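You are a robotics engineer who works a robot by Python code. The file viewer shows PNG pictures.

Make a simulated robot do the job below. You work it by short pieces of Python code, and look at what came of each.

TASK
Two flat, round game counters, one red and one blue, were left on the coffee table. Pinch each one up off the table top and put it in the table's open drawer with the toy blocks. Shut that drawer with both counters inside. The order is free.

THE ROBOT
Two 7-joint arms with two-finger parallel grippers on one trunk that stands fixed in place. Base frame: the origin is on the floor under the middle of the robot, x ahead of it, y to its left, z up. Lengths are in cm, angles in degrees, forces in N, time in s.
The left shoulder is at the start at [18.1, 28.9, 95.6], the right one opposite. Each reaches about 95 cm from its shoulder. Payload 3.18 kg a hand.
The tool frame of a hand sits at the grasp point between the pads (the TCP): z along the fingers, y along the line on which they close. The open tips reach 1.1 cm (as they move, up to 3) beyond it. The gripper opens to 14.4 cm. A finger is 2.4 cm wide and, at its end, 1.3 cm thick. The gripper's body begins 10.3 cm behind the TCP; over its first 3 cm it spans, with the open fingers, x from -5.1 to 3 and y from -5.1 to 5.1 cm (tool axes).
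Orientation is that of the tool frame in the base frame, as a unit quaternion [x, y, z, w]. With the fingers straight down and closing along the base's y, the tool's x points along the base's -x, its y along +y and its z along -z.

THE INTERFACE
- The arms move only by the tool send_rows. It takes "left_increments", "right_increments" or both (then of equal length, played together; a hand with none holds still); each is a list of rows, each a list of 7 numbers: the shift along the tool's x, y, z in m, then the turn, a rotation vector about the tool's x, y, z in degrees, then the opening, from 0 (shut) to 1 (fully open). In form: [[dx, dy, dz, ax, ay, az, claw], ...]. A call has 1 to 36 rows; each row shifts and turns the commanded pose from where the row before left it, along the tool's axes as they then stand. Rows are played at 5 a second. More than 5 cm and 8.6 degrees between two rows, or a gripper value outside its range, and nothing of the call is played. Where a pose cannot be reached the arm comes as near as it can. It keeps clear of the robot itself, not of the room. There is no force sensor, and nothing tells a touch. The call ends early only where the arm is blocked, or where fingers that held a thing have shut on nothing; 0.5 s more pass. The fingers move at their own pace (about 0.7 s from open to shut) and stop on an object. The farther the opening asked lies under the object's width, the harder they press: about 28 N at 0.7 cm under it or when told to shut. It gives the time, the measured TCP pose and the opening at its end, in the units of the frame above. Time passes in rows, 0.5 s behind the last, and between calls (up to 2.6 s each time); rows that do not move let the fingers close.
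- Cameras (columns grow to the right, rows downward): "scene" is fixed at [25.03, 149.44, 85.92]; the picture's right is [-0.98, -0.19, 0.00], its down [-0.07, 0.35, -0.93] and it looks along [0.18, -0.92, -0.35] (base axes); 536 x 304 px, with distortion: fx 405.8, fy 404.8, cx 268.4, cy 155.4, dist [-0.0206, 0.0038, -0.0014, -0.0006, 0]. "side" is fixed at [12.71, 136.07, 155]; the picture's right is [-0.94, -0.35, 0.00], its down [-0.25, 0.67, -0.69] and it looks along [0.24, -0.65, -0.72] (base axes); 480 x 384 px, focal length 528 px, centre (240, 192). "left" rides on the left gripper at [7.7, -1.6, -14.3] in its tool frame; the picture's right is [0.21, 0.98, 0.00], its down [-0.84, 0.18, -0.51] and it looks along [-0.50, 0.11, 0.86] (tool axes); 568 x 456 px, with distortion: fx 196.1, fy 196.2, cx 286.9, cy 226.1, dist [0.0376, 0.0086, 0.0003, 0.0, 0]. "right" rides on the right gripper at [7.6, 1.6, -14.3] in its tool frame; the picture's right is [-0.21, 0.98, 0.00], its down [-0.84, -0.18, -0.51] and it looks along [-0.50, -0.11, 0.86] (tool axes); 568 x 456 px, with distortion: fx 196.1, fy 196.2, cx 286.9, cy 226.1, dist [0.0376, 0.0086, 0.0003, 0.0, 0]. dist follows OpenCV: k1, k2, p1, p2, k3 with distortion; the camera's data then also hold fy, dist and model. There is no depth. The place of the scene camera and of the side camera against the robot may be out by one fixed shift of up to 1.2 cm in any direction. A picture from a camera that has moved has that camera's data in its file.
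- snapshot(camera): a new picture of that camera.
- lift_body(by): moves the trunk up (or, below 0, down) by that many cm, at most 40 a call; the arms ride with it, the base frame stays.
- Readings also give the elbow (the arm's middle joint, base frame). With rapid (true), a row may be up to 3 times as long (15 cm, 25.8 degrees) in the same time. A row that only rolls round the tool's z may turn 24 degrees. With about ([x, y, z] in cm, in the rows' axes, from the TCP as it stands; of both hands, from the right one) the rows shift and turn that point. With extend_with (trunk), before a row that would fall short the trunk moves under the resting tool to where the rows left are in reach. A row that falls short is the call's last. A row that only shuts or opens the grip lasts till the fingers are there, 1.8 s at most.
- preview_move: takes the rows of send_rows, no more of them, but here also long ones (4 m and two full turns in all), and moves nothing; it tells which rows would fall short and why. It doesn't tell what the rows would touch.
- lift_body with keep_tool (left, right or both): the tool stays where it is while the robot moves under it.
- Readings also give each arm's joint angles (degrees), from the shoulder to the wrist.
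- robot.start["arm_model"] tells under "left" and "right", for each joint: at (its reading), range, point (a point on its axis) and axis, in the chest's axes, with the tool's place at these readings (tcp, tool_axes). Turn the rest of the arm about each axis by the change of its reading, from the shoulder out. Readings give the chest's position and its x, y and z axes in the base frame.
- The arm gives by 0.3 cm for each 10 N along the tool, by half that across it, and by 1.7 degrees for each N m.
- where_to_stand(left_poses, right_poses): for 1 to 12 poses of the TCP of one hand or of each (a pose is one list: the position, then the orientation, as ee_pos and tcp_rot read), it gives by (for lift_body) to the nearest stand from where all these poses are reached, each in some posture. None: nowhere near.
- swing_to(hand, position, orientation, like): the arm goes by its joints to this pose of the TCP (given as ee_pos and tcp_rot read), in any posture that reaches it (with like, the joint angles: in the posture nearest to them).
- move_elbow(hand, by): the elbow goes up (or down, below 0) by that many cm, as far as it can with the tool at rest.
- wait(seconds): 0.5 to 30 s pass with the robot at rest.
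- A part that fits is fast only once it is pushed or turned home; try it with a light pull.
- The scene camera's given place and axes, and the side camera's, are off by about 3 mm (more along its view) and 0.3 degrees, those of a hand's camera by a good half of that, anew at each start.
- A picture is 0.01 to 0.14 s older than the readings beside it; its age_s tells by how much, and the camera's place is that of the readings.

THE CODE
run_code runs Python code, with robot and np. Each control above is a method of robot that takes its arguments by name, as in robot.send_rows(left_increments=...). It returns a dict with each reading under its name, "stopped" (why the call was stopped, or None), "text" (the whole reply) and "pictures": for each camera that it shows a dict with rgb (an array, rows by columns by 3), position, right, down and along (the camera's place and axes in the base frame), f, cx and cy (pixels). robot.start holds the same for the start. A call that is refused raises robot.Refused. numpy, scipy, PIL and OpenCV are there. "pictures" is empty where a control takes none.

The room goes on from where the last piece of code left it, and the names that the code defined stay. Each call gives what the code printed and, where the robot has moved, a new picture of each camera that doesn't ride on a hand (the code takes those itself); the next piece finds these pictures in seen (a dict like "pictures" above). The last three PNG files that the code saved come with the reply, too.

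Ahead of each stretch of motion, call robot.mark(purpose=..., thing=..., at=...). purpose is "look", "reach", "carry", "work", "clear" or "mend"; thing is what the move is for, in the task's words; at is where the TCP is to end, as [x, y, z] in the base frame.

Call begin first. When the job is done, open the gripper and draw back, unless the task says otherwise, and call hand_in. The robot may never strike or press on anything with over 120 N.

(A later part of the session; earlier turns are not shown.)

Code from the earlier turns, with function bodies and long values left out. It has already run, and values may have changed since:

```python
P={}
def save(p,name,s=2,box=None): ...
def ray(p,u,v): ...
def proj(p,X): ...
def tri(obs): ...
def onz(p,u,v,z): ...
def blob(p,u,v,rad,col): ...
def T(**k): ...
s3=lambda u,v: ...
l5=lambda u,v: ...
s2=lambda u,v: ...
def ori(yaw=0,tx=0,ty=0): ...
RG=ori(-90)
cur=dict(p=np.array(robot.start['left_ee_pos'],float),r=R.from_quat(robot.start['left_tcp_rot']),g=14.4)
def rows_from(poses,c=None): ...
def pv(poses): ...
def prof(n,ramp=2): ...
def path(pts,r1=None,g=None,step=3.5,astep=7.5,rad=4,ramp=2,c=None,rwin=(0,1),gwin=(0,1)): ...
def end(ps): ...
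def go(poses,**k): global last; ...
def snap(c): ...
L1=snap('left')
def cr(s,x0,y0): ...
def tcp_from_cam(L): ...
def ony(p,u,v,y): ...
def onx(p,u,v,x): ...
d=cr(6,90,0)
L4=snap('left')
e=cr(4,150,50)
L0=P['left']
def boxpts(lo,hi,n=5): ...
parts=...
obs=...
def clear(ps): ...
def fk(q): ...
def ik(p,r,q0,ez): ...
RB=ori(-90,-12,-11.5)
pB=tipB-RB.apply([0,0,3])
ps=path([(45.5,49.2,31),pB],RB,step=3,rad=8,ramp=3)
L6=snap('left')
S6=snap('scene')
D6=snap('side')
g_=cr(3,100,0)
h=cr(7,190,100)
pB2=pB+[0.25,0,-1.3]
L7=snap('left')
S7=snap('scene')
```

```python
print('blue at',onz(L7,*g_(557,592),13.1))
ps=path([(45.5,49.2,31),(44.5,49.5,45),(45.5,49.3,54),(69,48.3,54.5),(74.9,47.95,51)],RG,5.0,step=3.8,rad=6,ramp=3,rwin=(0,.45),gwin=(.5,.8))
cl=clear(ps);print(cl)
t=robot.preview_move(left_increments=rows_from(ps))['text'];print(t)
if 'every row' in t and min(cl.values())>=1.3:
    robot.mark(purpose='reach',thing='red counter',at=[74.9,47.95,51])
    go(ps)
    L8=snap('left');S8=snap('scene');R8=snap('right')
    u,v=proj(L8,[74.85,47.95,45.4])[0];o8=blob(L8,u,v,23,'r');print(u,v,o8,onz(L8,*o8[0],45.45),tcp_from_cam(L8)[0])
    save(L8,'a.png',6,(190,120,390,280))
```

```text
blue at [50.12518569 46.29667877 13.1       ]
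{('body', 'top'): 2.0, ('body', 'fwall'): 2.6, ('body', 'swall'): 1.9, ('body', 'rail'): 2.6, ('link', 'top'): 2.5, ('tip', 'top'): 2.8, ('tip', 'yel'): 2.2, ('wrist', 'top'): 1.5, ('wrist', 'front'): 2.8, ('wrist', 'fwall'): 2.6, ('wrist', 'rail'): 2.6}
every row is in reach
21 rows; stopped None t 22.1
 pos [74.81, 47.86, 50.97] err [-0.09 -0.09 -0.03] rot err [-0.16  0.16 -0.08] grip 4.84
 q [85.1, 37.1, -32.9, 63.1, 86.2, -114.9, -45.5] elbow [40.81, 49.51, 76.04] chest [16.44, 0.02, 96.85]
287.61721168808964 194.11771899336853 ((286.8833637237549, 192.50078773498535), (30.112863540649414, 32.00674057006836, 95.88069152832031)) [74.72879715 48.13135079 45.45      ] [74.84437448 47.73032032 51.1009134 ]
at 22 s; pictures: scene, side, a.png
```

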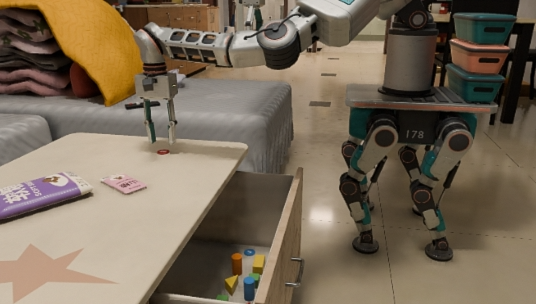

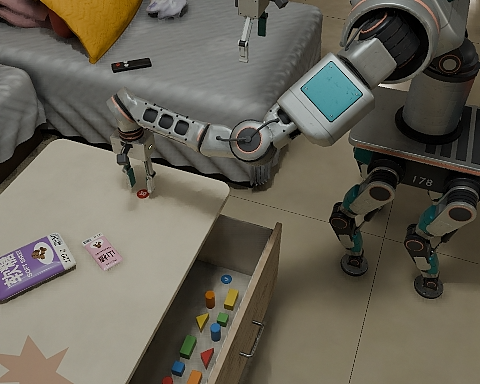

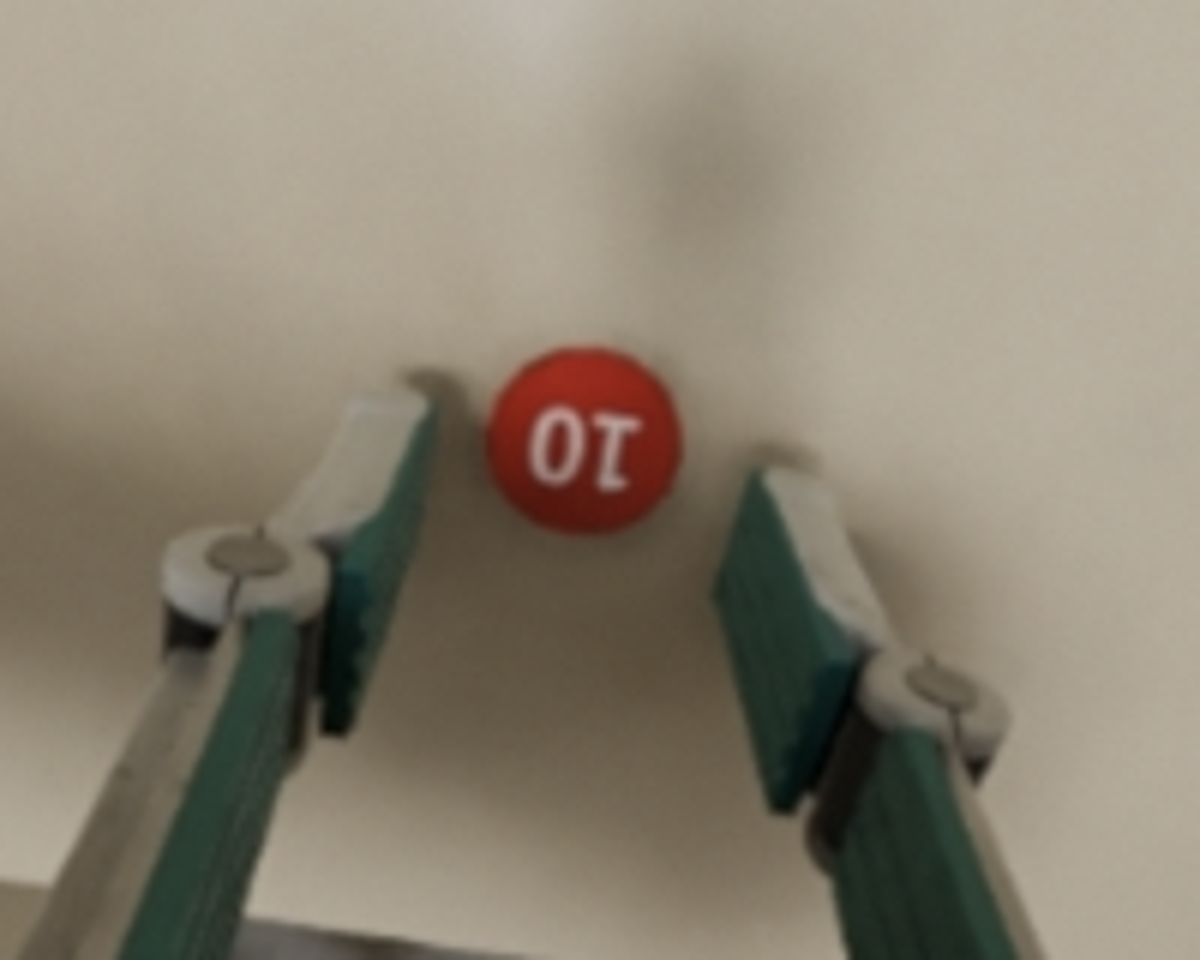

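```python
robot.mark(purpose='reach',thing='red counter',at=[74.9,48.0,48.05])
p0=cur['p'].copy();p1=np.array([74.9,48.0,48.05])
go([(p0+(p1-p0)*t,RG,5.0) for t in (.25,.6,.86,1,1)]+[(p1,RG,4.2),(p1,RG,3.4),(p1,RG,2.6)])
L9=snap('left');S9=snap('scene');print(tcp_from_cam(L9)[0])
save(L9,'a.png',10,(220,155,360,265));save(S9,'b.png',16,(135,112,195,172))
```

```text
8 rows; stopped None t 24.4
 pos [74.79, 47.93, 48.21] err [-0.11 -0.07  0.16] rot err [ 0.  0. -0.] grip 3.59
 q [84.1, 35.6, -33.3, 59.5, 82.3, -109.6, -49.6] elbow [41.35, 48.69, 75.22] chest [16.41, 0.01, 96.86]
[74.88285602 47.66569436 48.0560605 ]
at 24 s; pictures: scene, side, a.png, b.png
```

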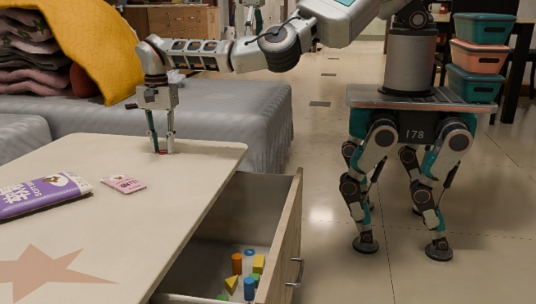

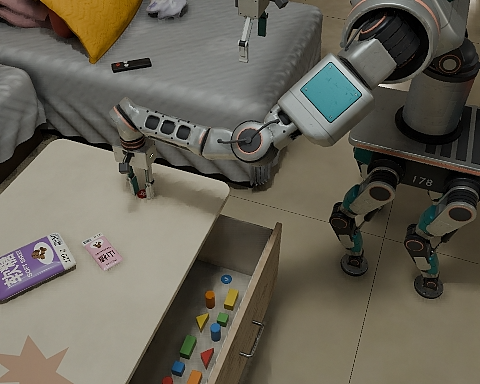

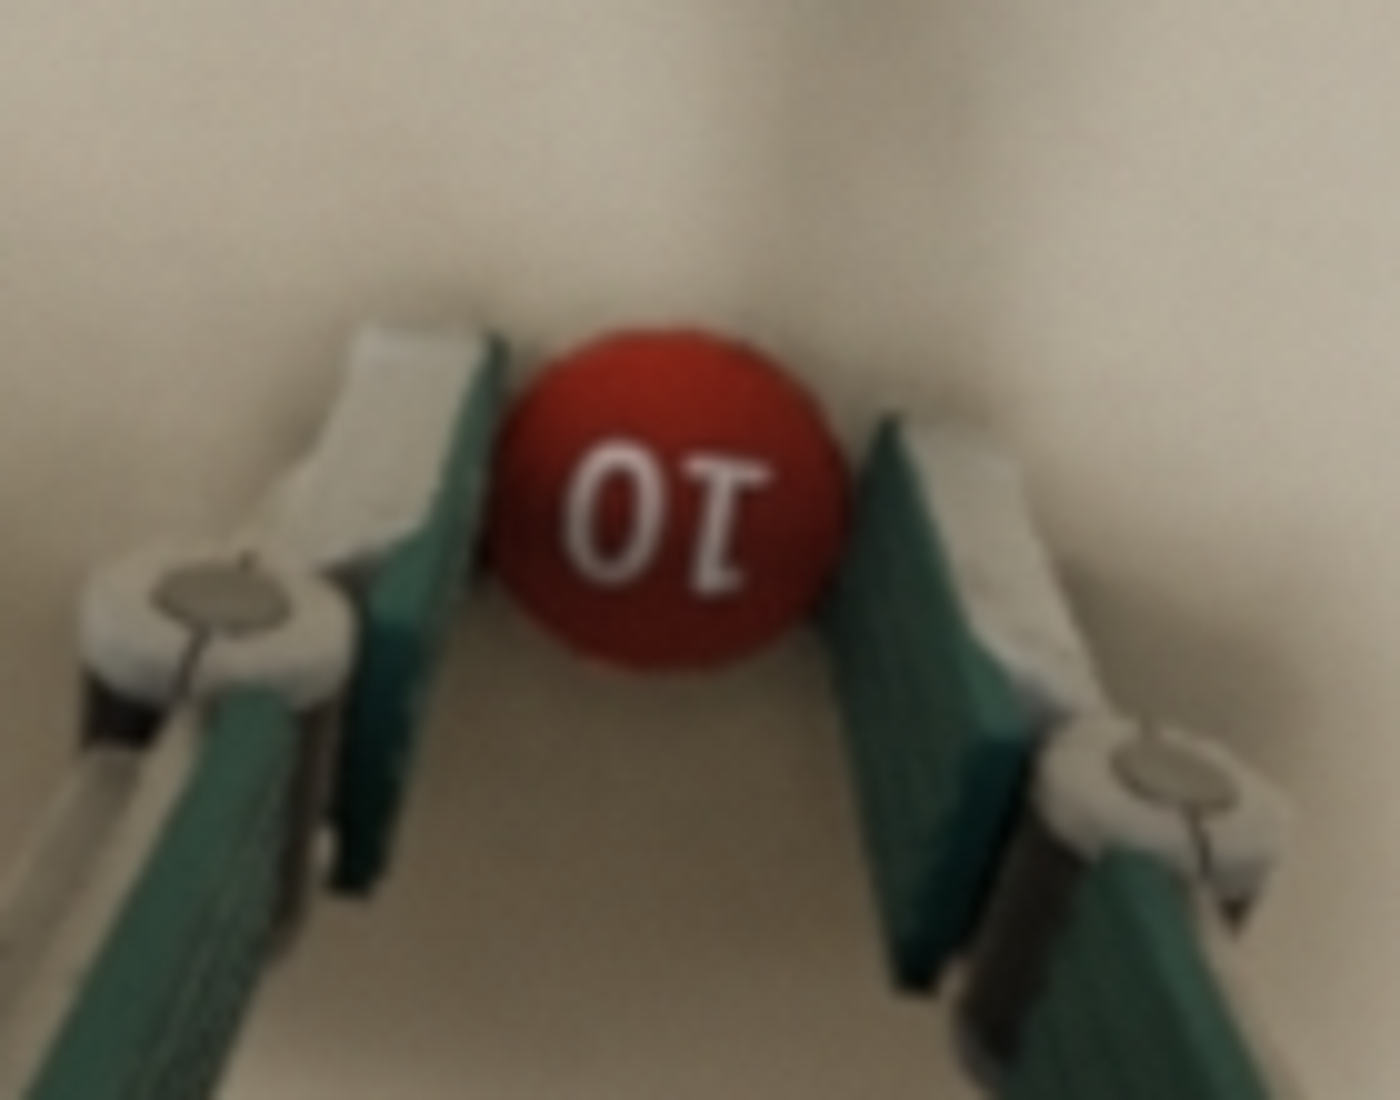

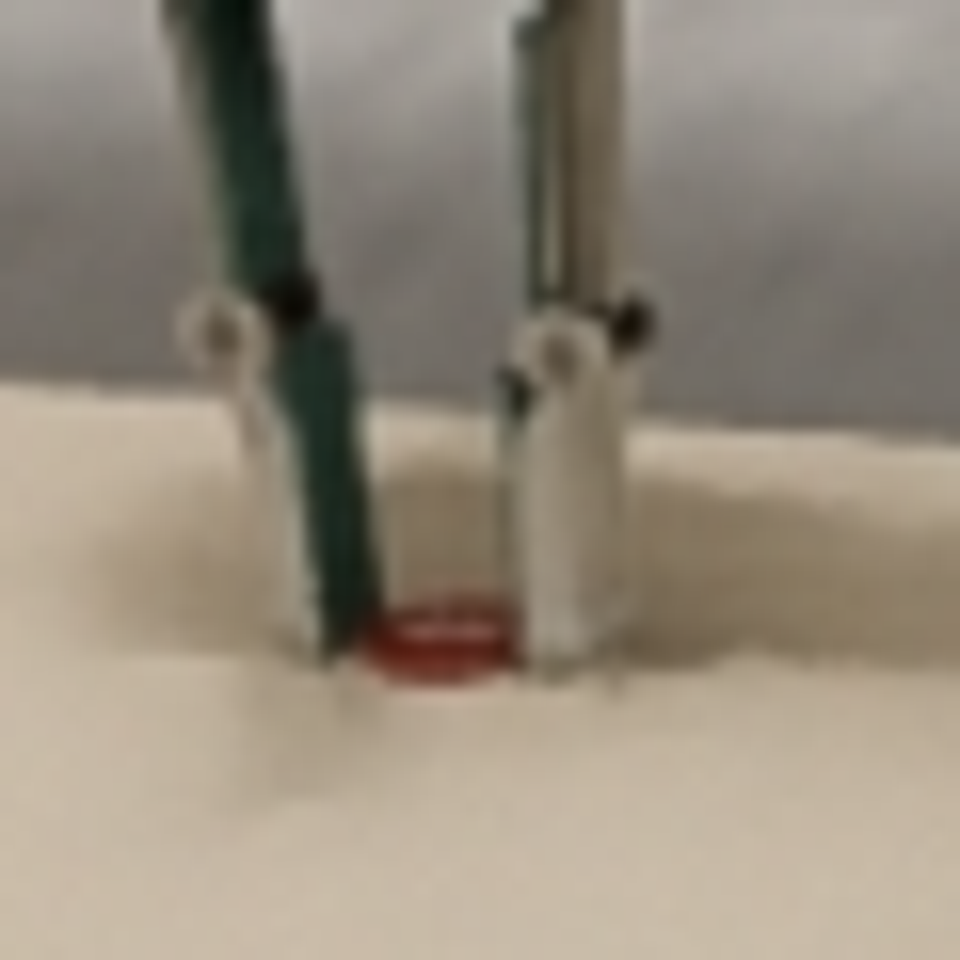

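```python
RR=ori(-90,-12,1.2)
tipR=np.array([44.5,45.9,13.45]);pR2=tipR-RR.apply([0,0,3]);pR=pR2+[0,0.4,4];print(pR2,pR2+RR.apply([0,0,-25.1]))
ps=path([(74.5,48,53),(44.5,49.5,54),(44.5,49.5,40),pR],RR,step=3.5,rad=6,ramp=3,rwin=(.55,1))
cl=clear(ps+[(pR2,RR,2.6)]);print(cl)
t=robot.preview_move(left_increments=rows_from(ps+[(pR2,RR,2.6)]))['text'];print(t)
if 'every row' in t and min(clear(ps).values())>=1.0:
    robot.mark(purpose='carry',thing='red counter',at=[float(x) for x in pR2])
    go(ps)
    L10=snap('left');S10=snap('scene')
    save(L10,'a.png',3,(100,0,480,330));save(S10,'b.png',7,(190,100,350,290))
```

```text
[44.56145433 46.52373507 16.38379923] [45.07562226 51.74231851 40.92991946]
{('body', 'top'): 1.8, ('body', 'fwall'): 2.1, ('body', 'swall'): 1.5, ('link', 'top'): 2.6, ('link', 'fwall'): 2.4, ('tip', 'top'): 0.7, ('tip', 'swall'): 2.5, ('tip', 'yel'): 2.6, ('tip', 'tri'): 0.0, ('tip', 'tri2'): 1.3, ('wrist', 'top'): 1.0, ('wrist', 'fwall'): 2.5, ('wrist', 'rail'): 2.2}
every row is in reach
at 24 s; pictures: scene, side
```

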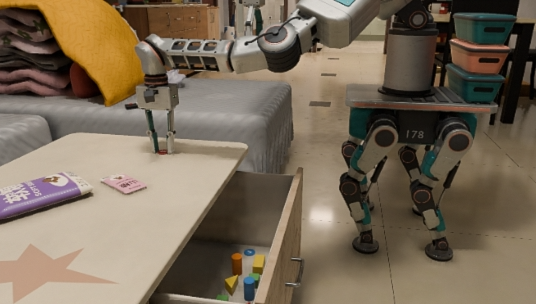

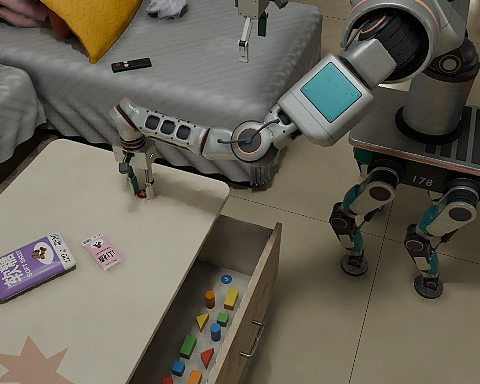

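```python
print(clear(ps[2:]))
robot.mark(purpose='carry',thing='red counter',at=[float(x) for x in pR2])
go(ps)
L10=snap('left');S10=snap('scene')
save(L10,'a.png',3,(100,0,480,330));save(S10,'b.png',7,(190,100,350,290))
```

```text
{('body', 'top'): 1.8, ('body', 'fwall'): 2.1, ('body', 'swall'): 1.9, ('link', 'top'): 2.6, ('link', 'fwall'): 2.4, ('tip', 'swall'): 2.9, ('tip', 'tri'): 1.9, ('tip', 'tri2'): 2.3, ('wrist', 'top'): 1.0, ('wrist', 'rail'): 2.5}
22 rows; stopped None t 29.4
 pos [44.58, 46.63, 20.56] err [ 0.02 -0.29  0.18] rot err [ 0.23 -0.16 -0.19] grip 3.59
 q [38.0, 41.8, -28.5, 67.3, 77.5, -62.3, -77.2] elbow [19.46, 51.7, 67.39] chest [16.42, 0.02, 96.87]
at 29 s; pictures: scene, side, a.png, b.png
```

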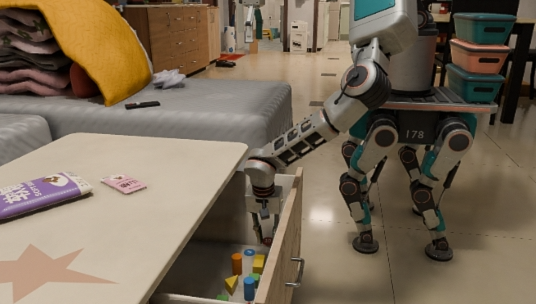

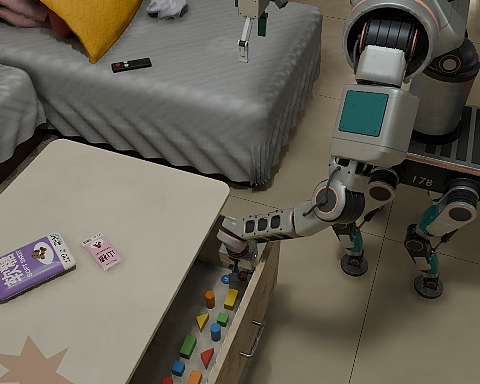

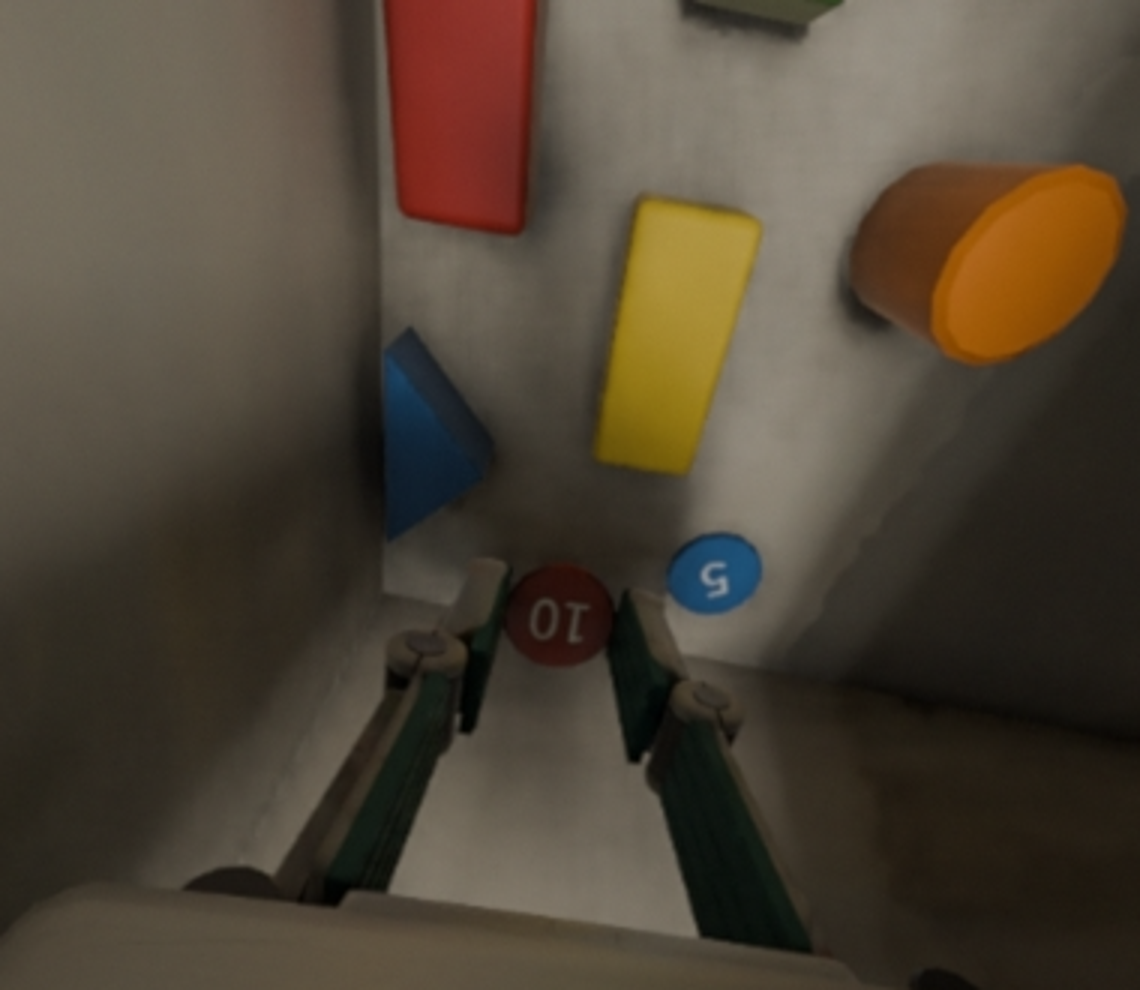

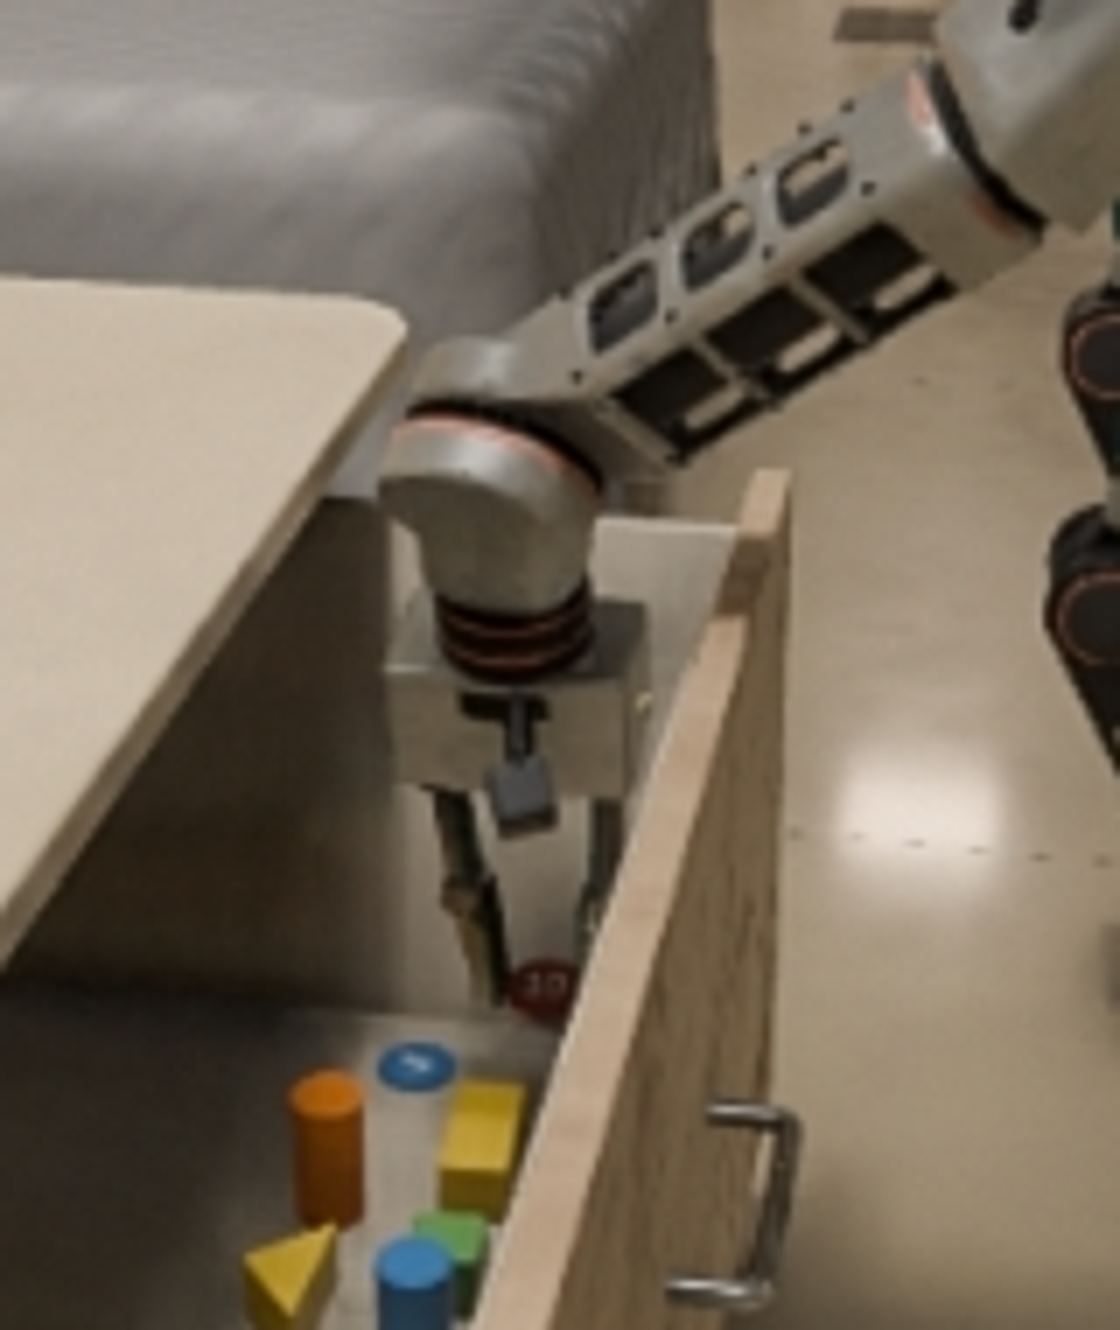

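```python
pR2=pR2+[0,0.2,0]
robot.mark(purpose='carry',thing='red counter',at=[float(x) for x in pR2])
go([(pR+(pR2-pR)*t,RR,2.6) for t in (.2,.55,.85,1)]+[(pR2,RR,3.7),(pR2,RR,4.5)])
L11=snap('left');S11=snap('scene')
save(L11,'a.png',3,(100,0,480,330));save(S11,'b.png',7,(190,100,350,290))
print('cabinet face', [onz(P['left'],*l5(*uv),z).round(1) for uv,z in [((1452,677),25.4),((1592,700),25.4),((1417,708),25.4),((1562,730),25.4),((1300,620),10)]])
print('this handle', [onz(P['left'],*l5(*uv),z).round(1) for uv,z in [((716,149),25.4),((885,188),25.4),((693,207),25.4),((865,243),25.4)]])
r6=cr(6,360,0)
print('carcass',[ony(P['right'],*r6(*uv),39.8).round(1) for uv in [(135,672),(420,665)]],'front bottom',[ony(P['right'],*r6(*uv),40).round(1) for uv in [(192,147),(194,103)]])
```

```text
6 rows; stopped None t 30.9
 pos [44.62, 46.66, 16.42] err [ 0.06 -0.06  0.04] rot err [-0.02  0.09 -0.14] grip 4.46
 q [42.4, 35.8, -29.0, 54.2, 77.5, -58.5, -86.7] elbow [21.64, 48.88, 65.37] chest [16.42, 0.02, 96.87]
cabinet face [array([ 52.2, 123.6,  25.4]), array([ 51.9, 133.1,  25.4]), array([ 54.8, 123.2,  25.4]), array([ 54.4, 133.2,  25.4]), array([ 54.9, 127.6,  10. ])]
this handle [array([31.9, 64.6, 25.4]), array([31.8, 74.1, 25.4]), array([34.7, 64.4, 25.4]), array([34.5, 74.2, 25.4])]
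carcass [array([57.2, 39.8,  8.8]), array([56.9, 39.8, 34.7])] front bottom [array([36.8, 40. , 11.3]), array([35.4, 40. , 11.2])]
at 31 s; pictures: scene, side, a.png, b.png
```

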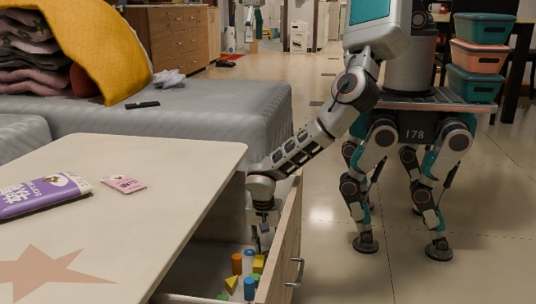

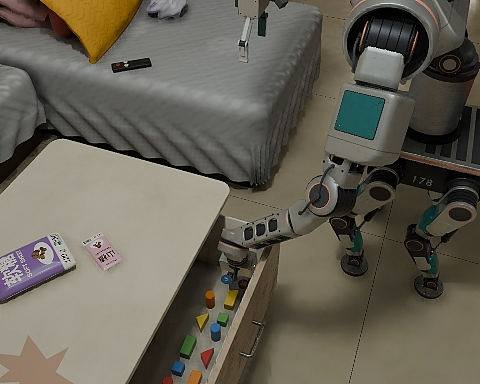

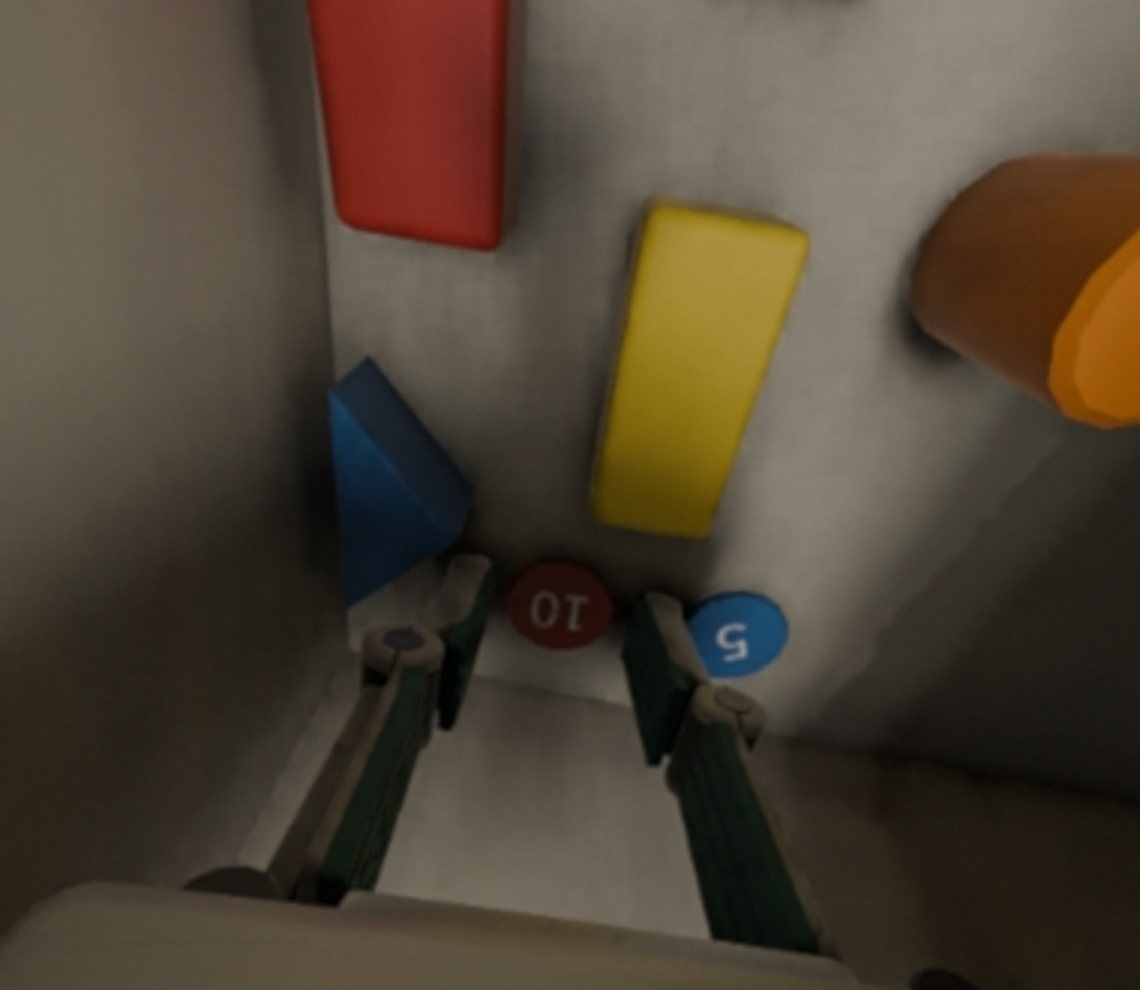

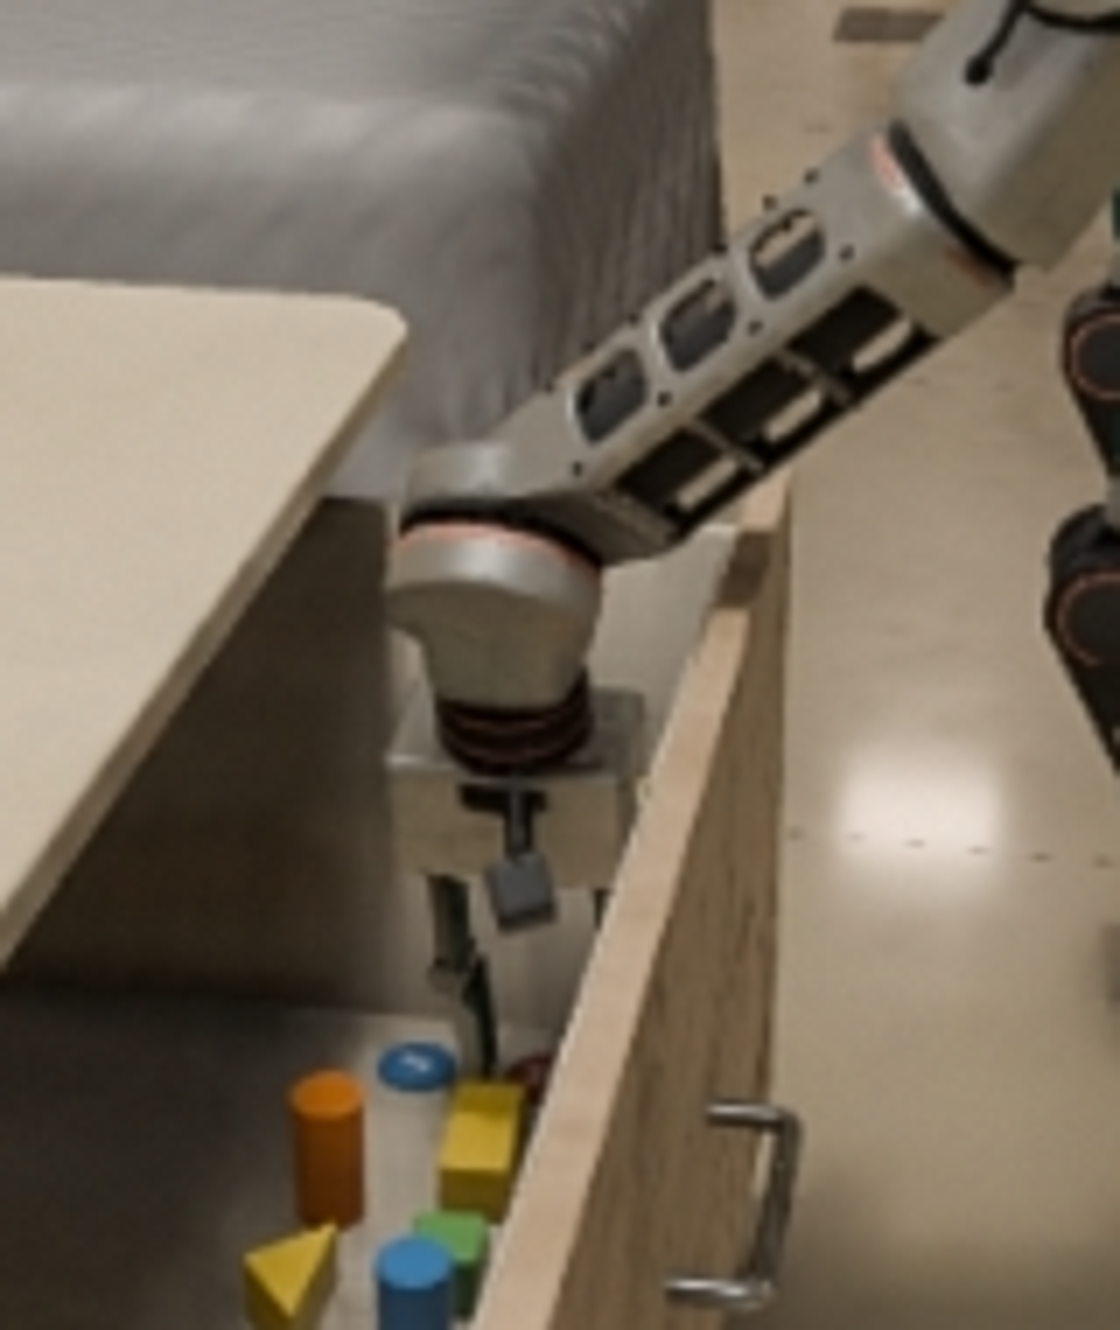

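```python
obs['handle']=((31.2,64,24.7),(34.8,74.8,26.2))
RP=ori(-90,0,-50)
tip0=np.array([31.5,66,32]);pP=tip0-RP.apply([0,0,2.8]);print(pP)
ps=path([(44.5,49,30),(44.5,50,42),(43.5,52.5,50),(28,62,48),pP],RP,0,step=3.8,rad=7,ramp=3,rwin=(.36,.97),gwin=(.3,.7))
print(len(ps),clear(ps[3:]))
push=path([pP+[22.5,0,0]],c=end(ps),step=5)
pv(ps+push)
```

```text
[29.35507556 66.         33.79980531]
20 {('body', 'top'): 1.8, ('body', 'fwall'): 2.1, ('link', 'top'): 2.5, ('link', 'fwall'): 2.4, ('tip', 'front'): 0.8, ('tip', 'fwall'): 2.4}
every row is in reach
at 31 s; pictures: scene, side
```

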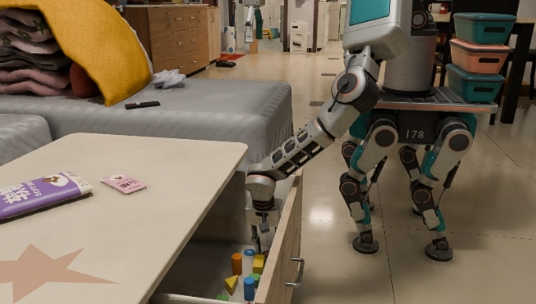

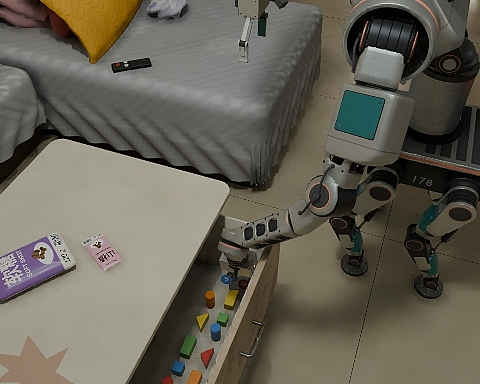

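```python
parts['tip']=boxpts((-1.2,-1.5,-2.5),(1.2,1.5,3),7)
print(clear(ps[9:]))
robot.mark(purpose='reach',thing='drawer',at=[float(x) for x in pP])
go(ps)
L12=snap('left');S12=snap('scene');D12=snap('side')
save(L12,'a.png',2);save(S12,'b.png',6,(200,130,420,304));save(D12,'c.png',6,(150,200,350,384))
```

```text
{('tip', 'front'): 2.2}
20 rows; stopped None t 39.6
 pos [29.3, 65.83, 33.65] err [-0.06 -0.17 -0.15] rot err [-0.08 -0.23 -0.22] grip 0.01
 q [19.3, 73.7, -75.4, 74.4, -75.8, -66.9, 108.1] elbow [13.92, 63.18, 83.16] chest [16.55, -0.03, 96.86]
at 40 s; pictures: scene, side, a.png, b.png, c.png
```

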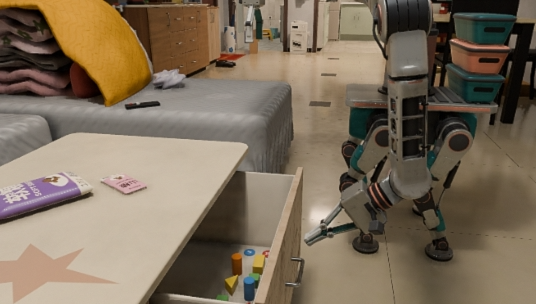

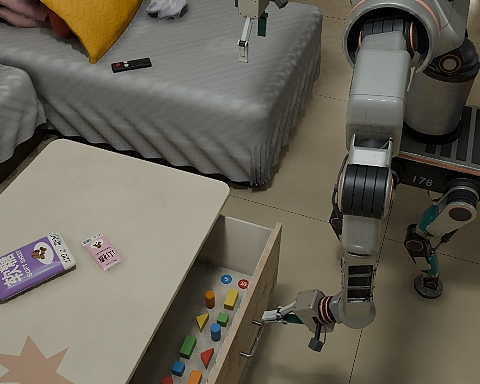

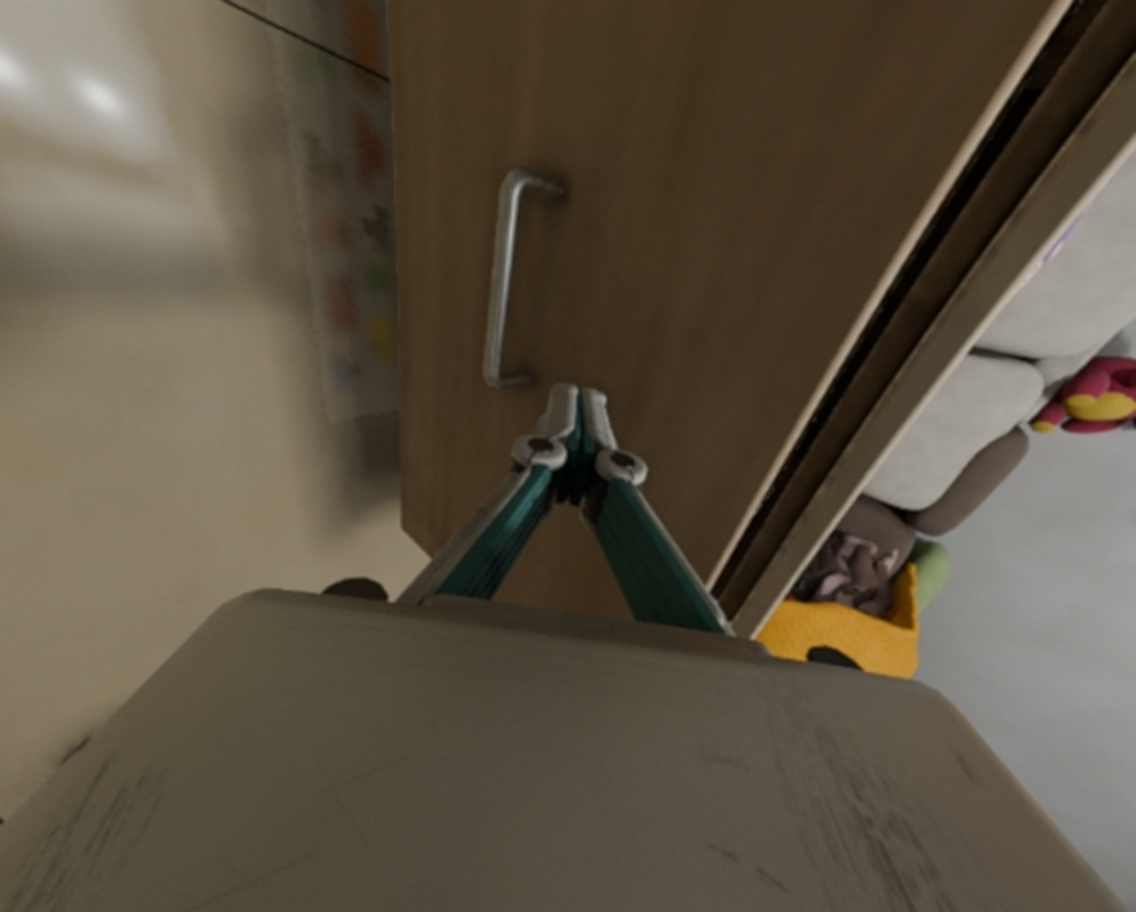

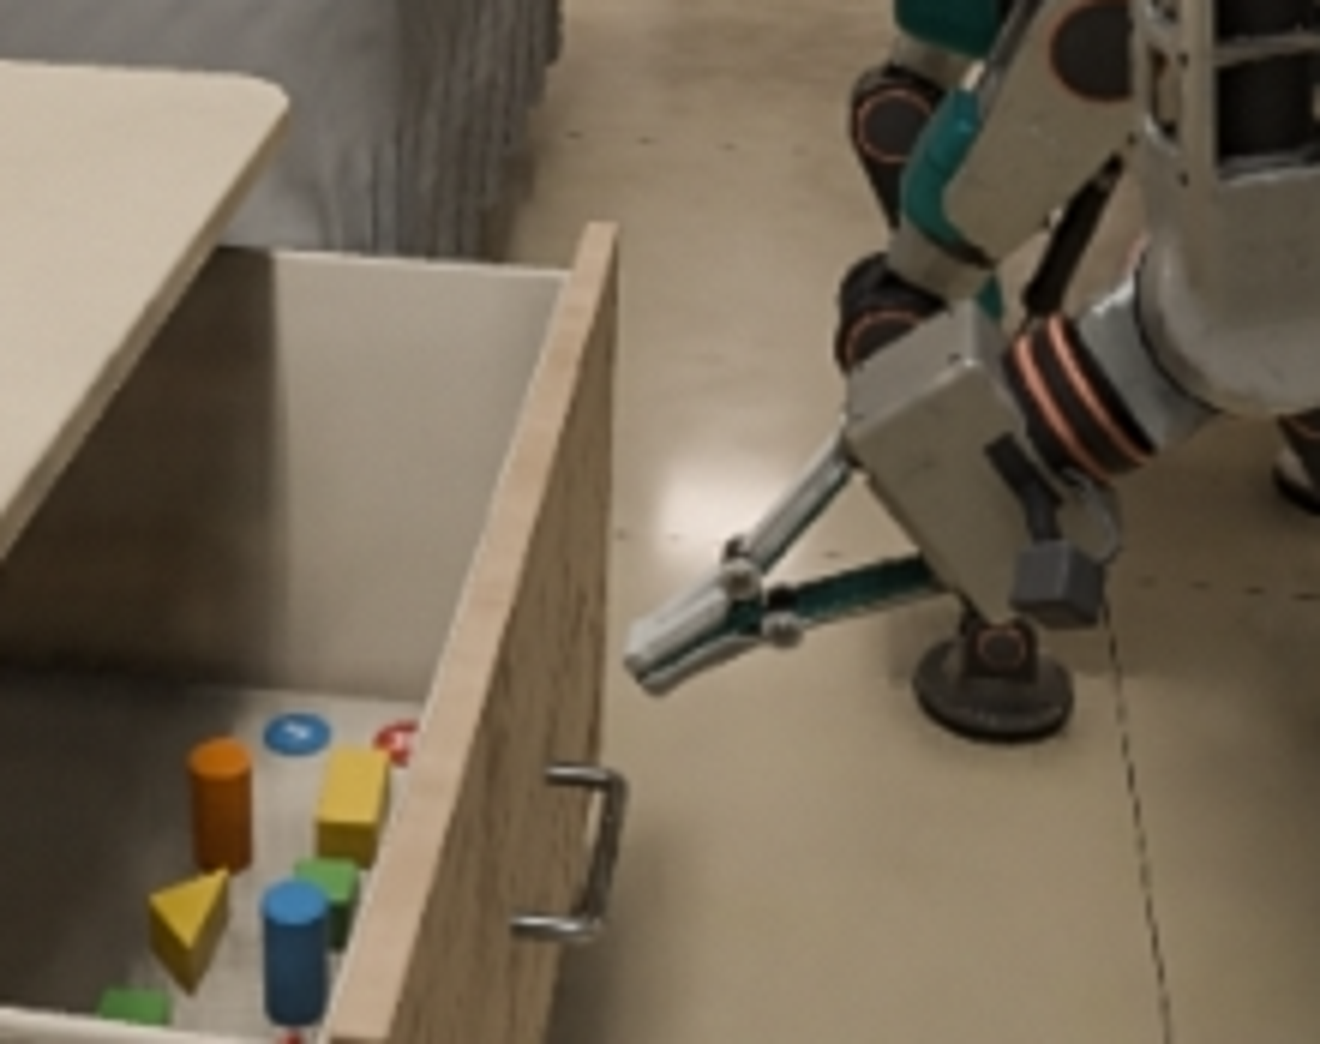

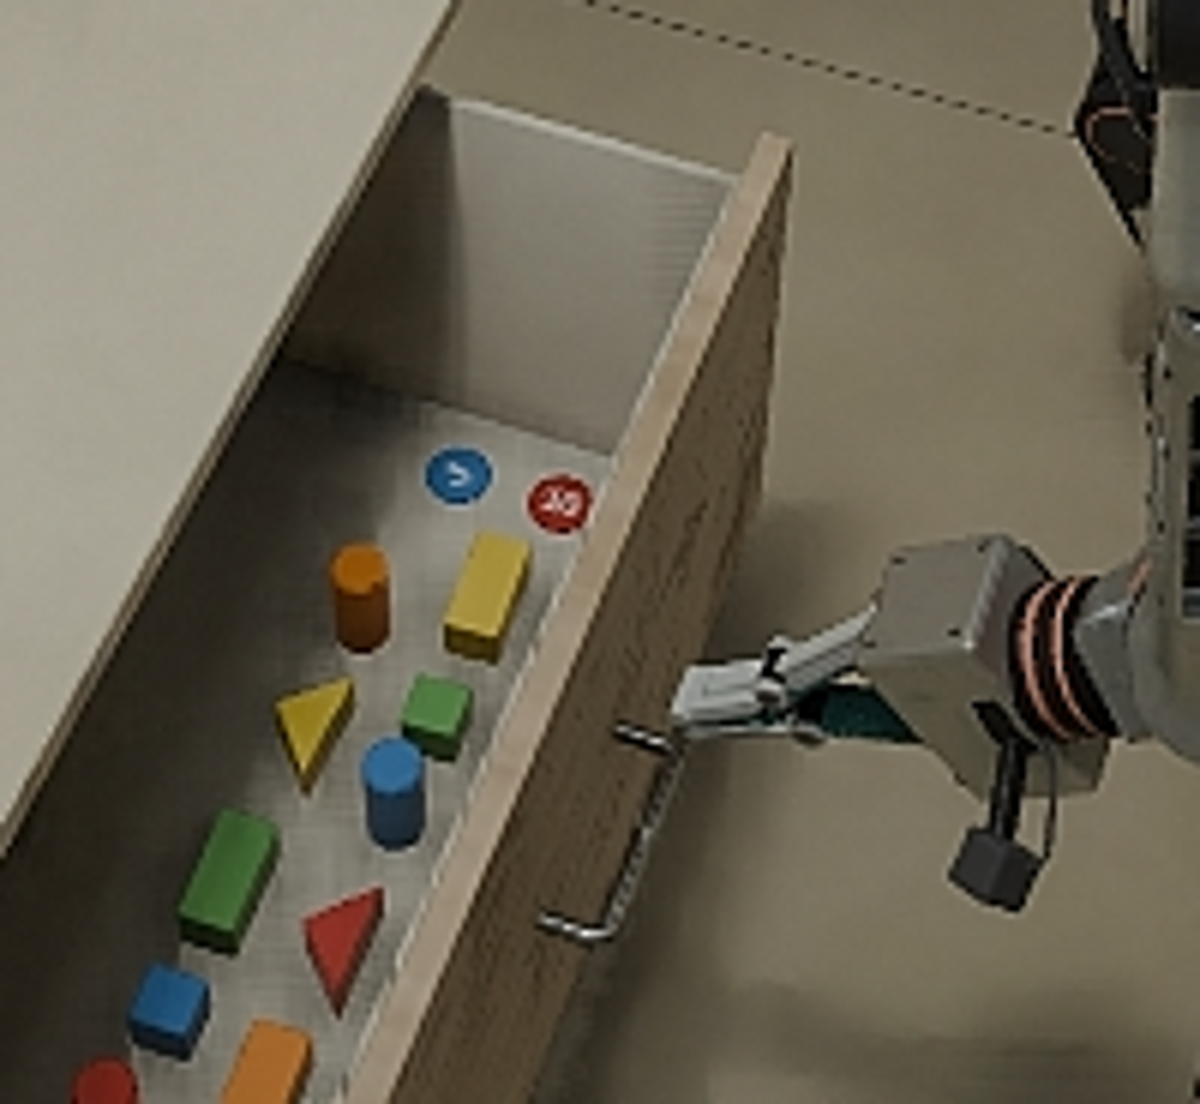

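```python
push=path([pP+[22.2,0,0]],step=1.7,ramp=4)
print(clear(push[-1:]));pv(push)
robot.mark(purpose='work',thing='drawer',at=[float(x) for x in push[-1][0]])
go(push)
L13=snap('left');S13=snap('scene');D13=snap('side');R13=snap('right')
save(L13,'a.png',2);save(S13,'b.png',6,(130,130,350,304));save(R13,'c.png',6,(360,0,568,220))
```

```text
{('body', 'front'): 0.3, ('body', 'fwall'): 0.8, ('cam', 'front'): 1.5, ('cam', 'fwall'): 2.3, ('link', 'top'): 2.7, ('link', 'rail'): 1.1}
every row is in reach
18 rows; stopped None t 43.5
 pos [51.02, 65.92, 33.79] err [-0.54 -0.08 -0.01] rot err [ 0.11  0.6  -0.04] grip 0.01
 q [44.8, 71.9, -72.4, 72.1, -88.0, -32.7, 99.4] elbow [20.25, 62.38, 81.41] chest [16.58, 0.04, 96.92]
at 44 s; pictures: scene, side, a.png, b.png, c.png
```

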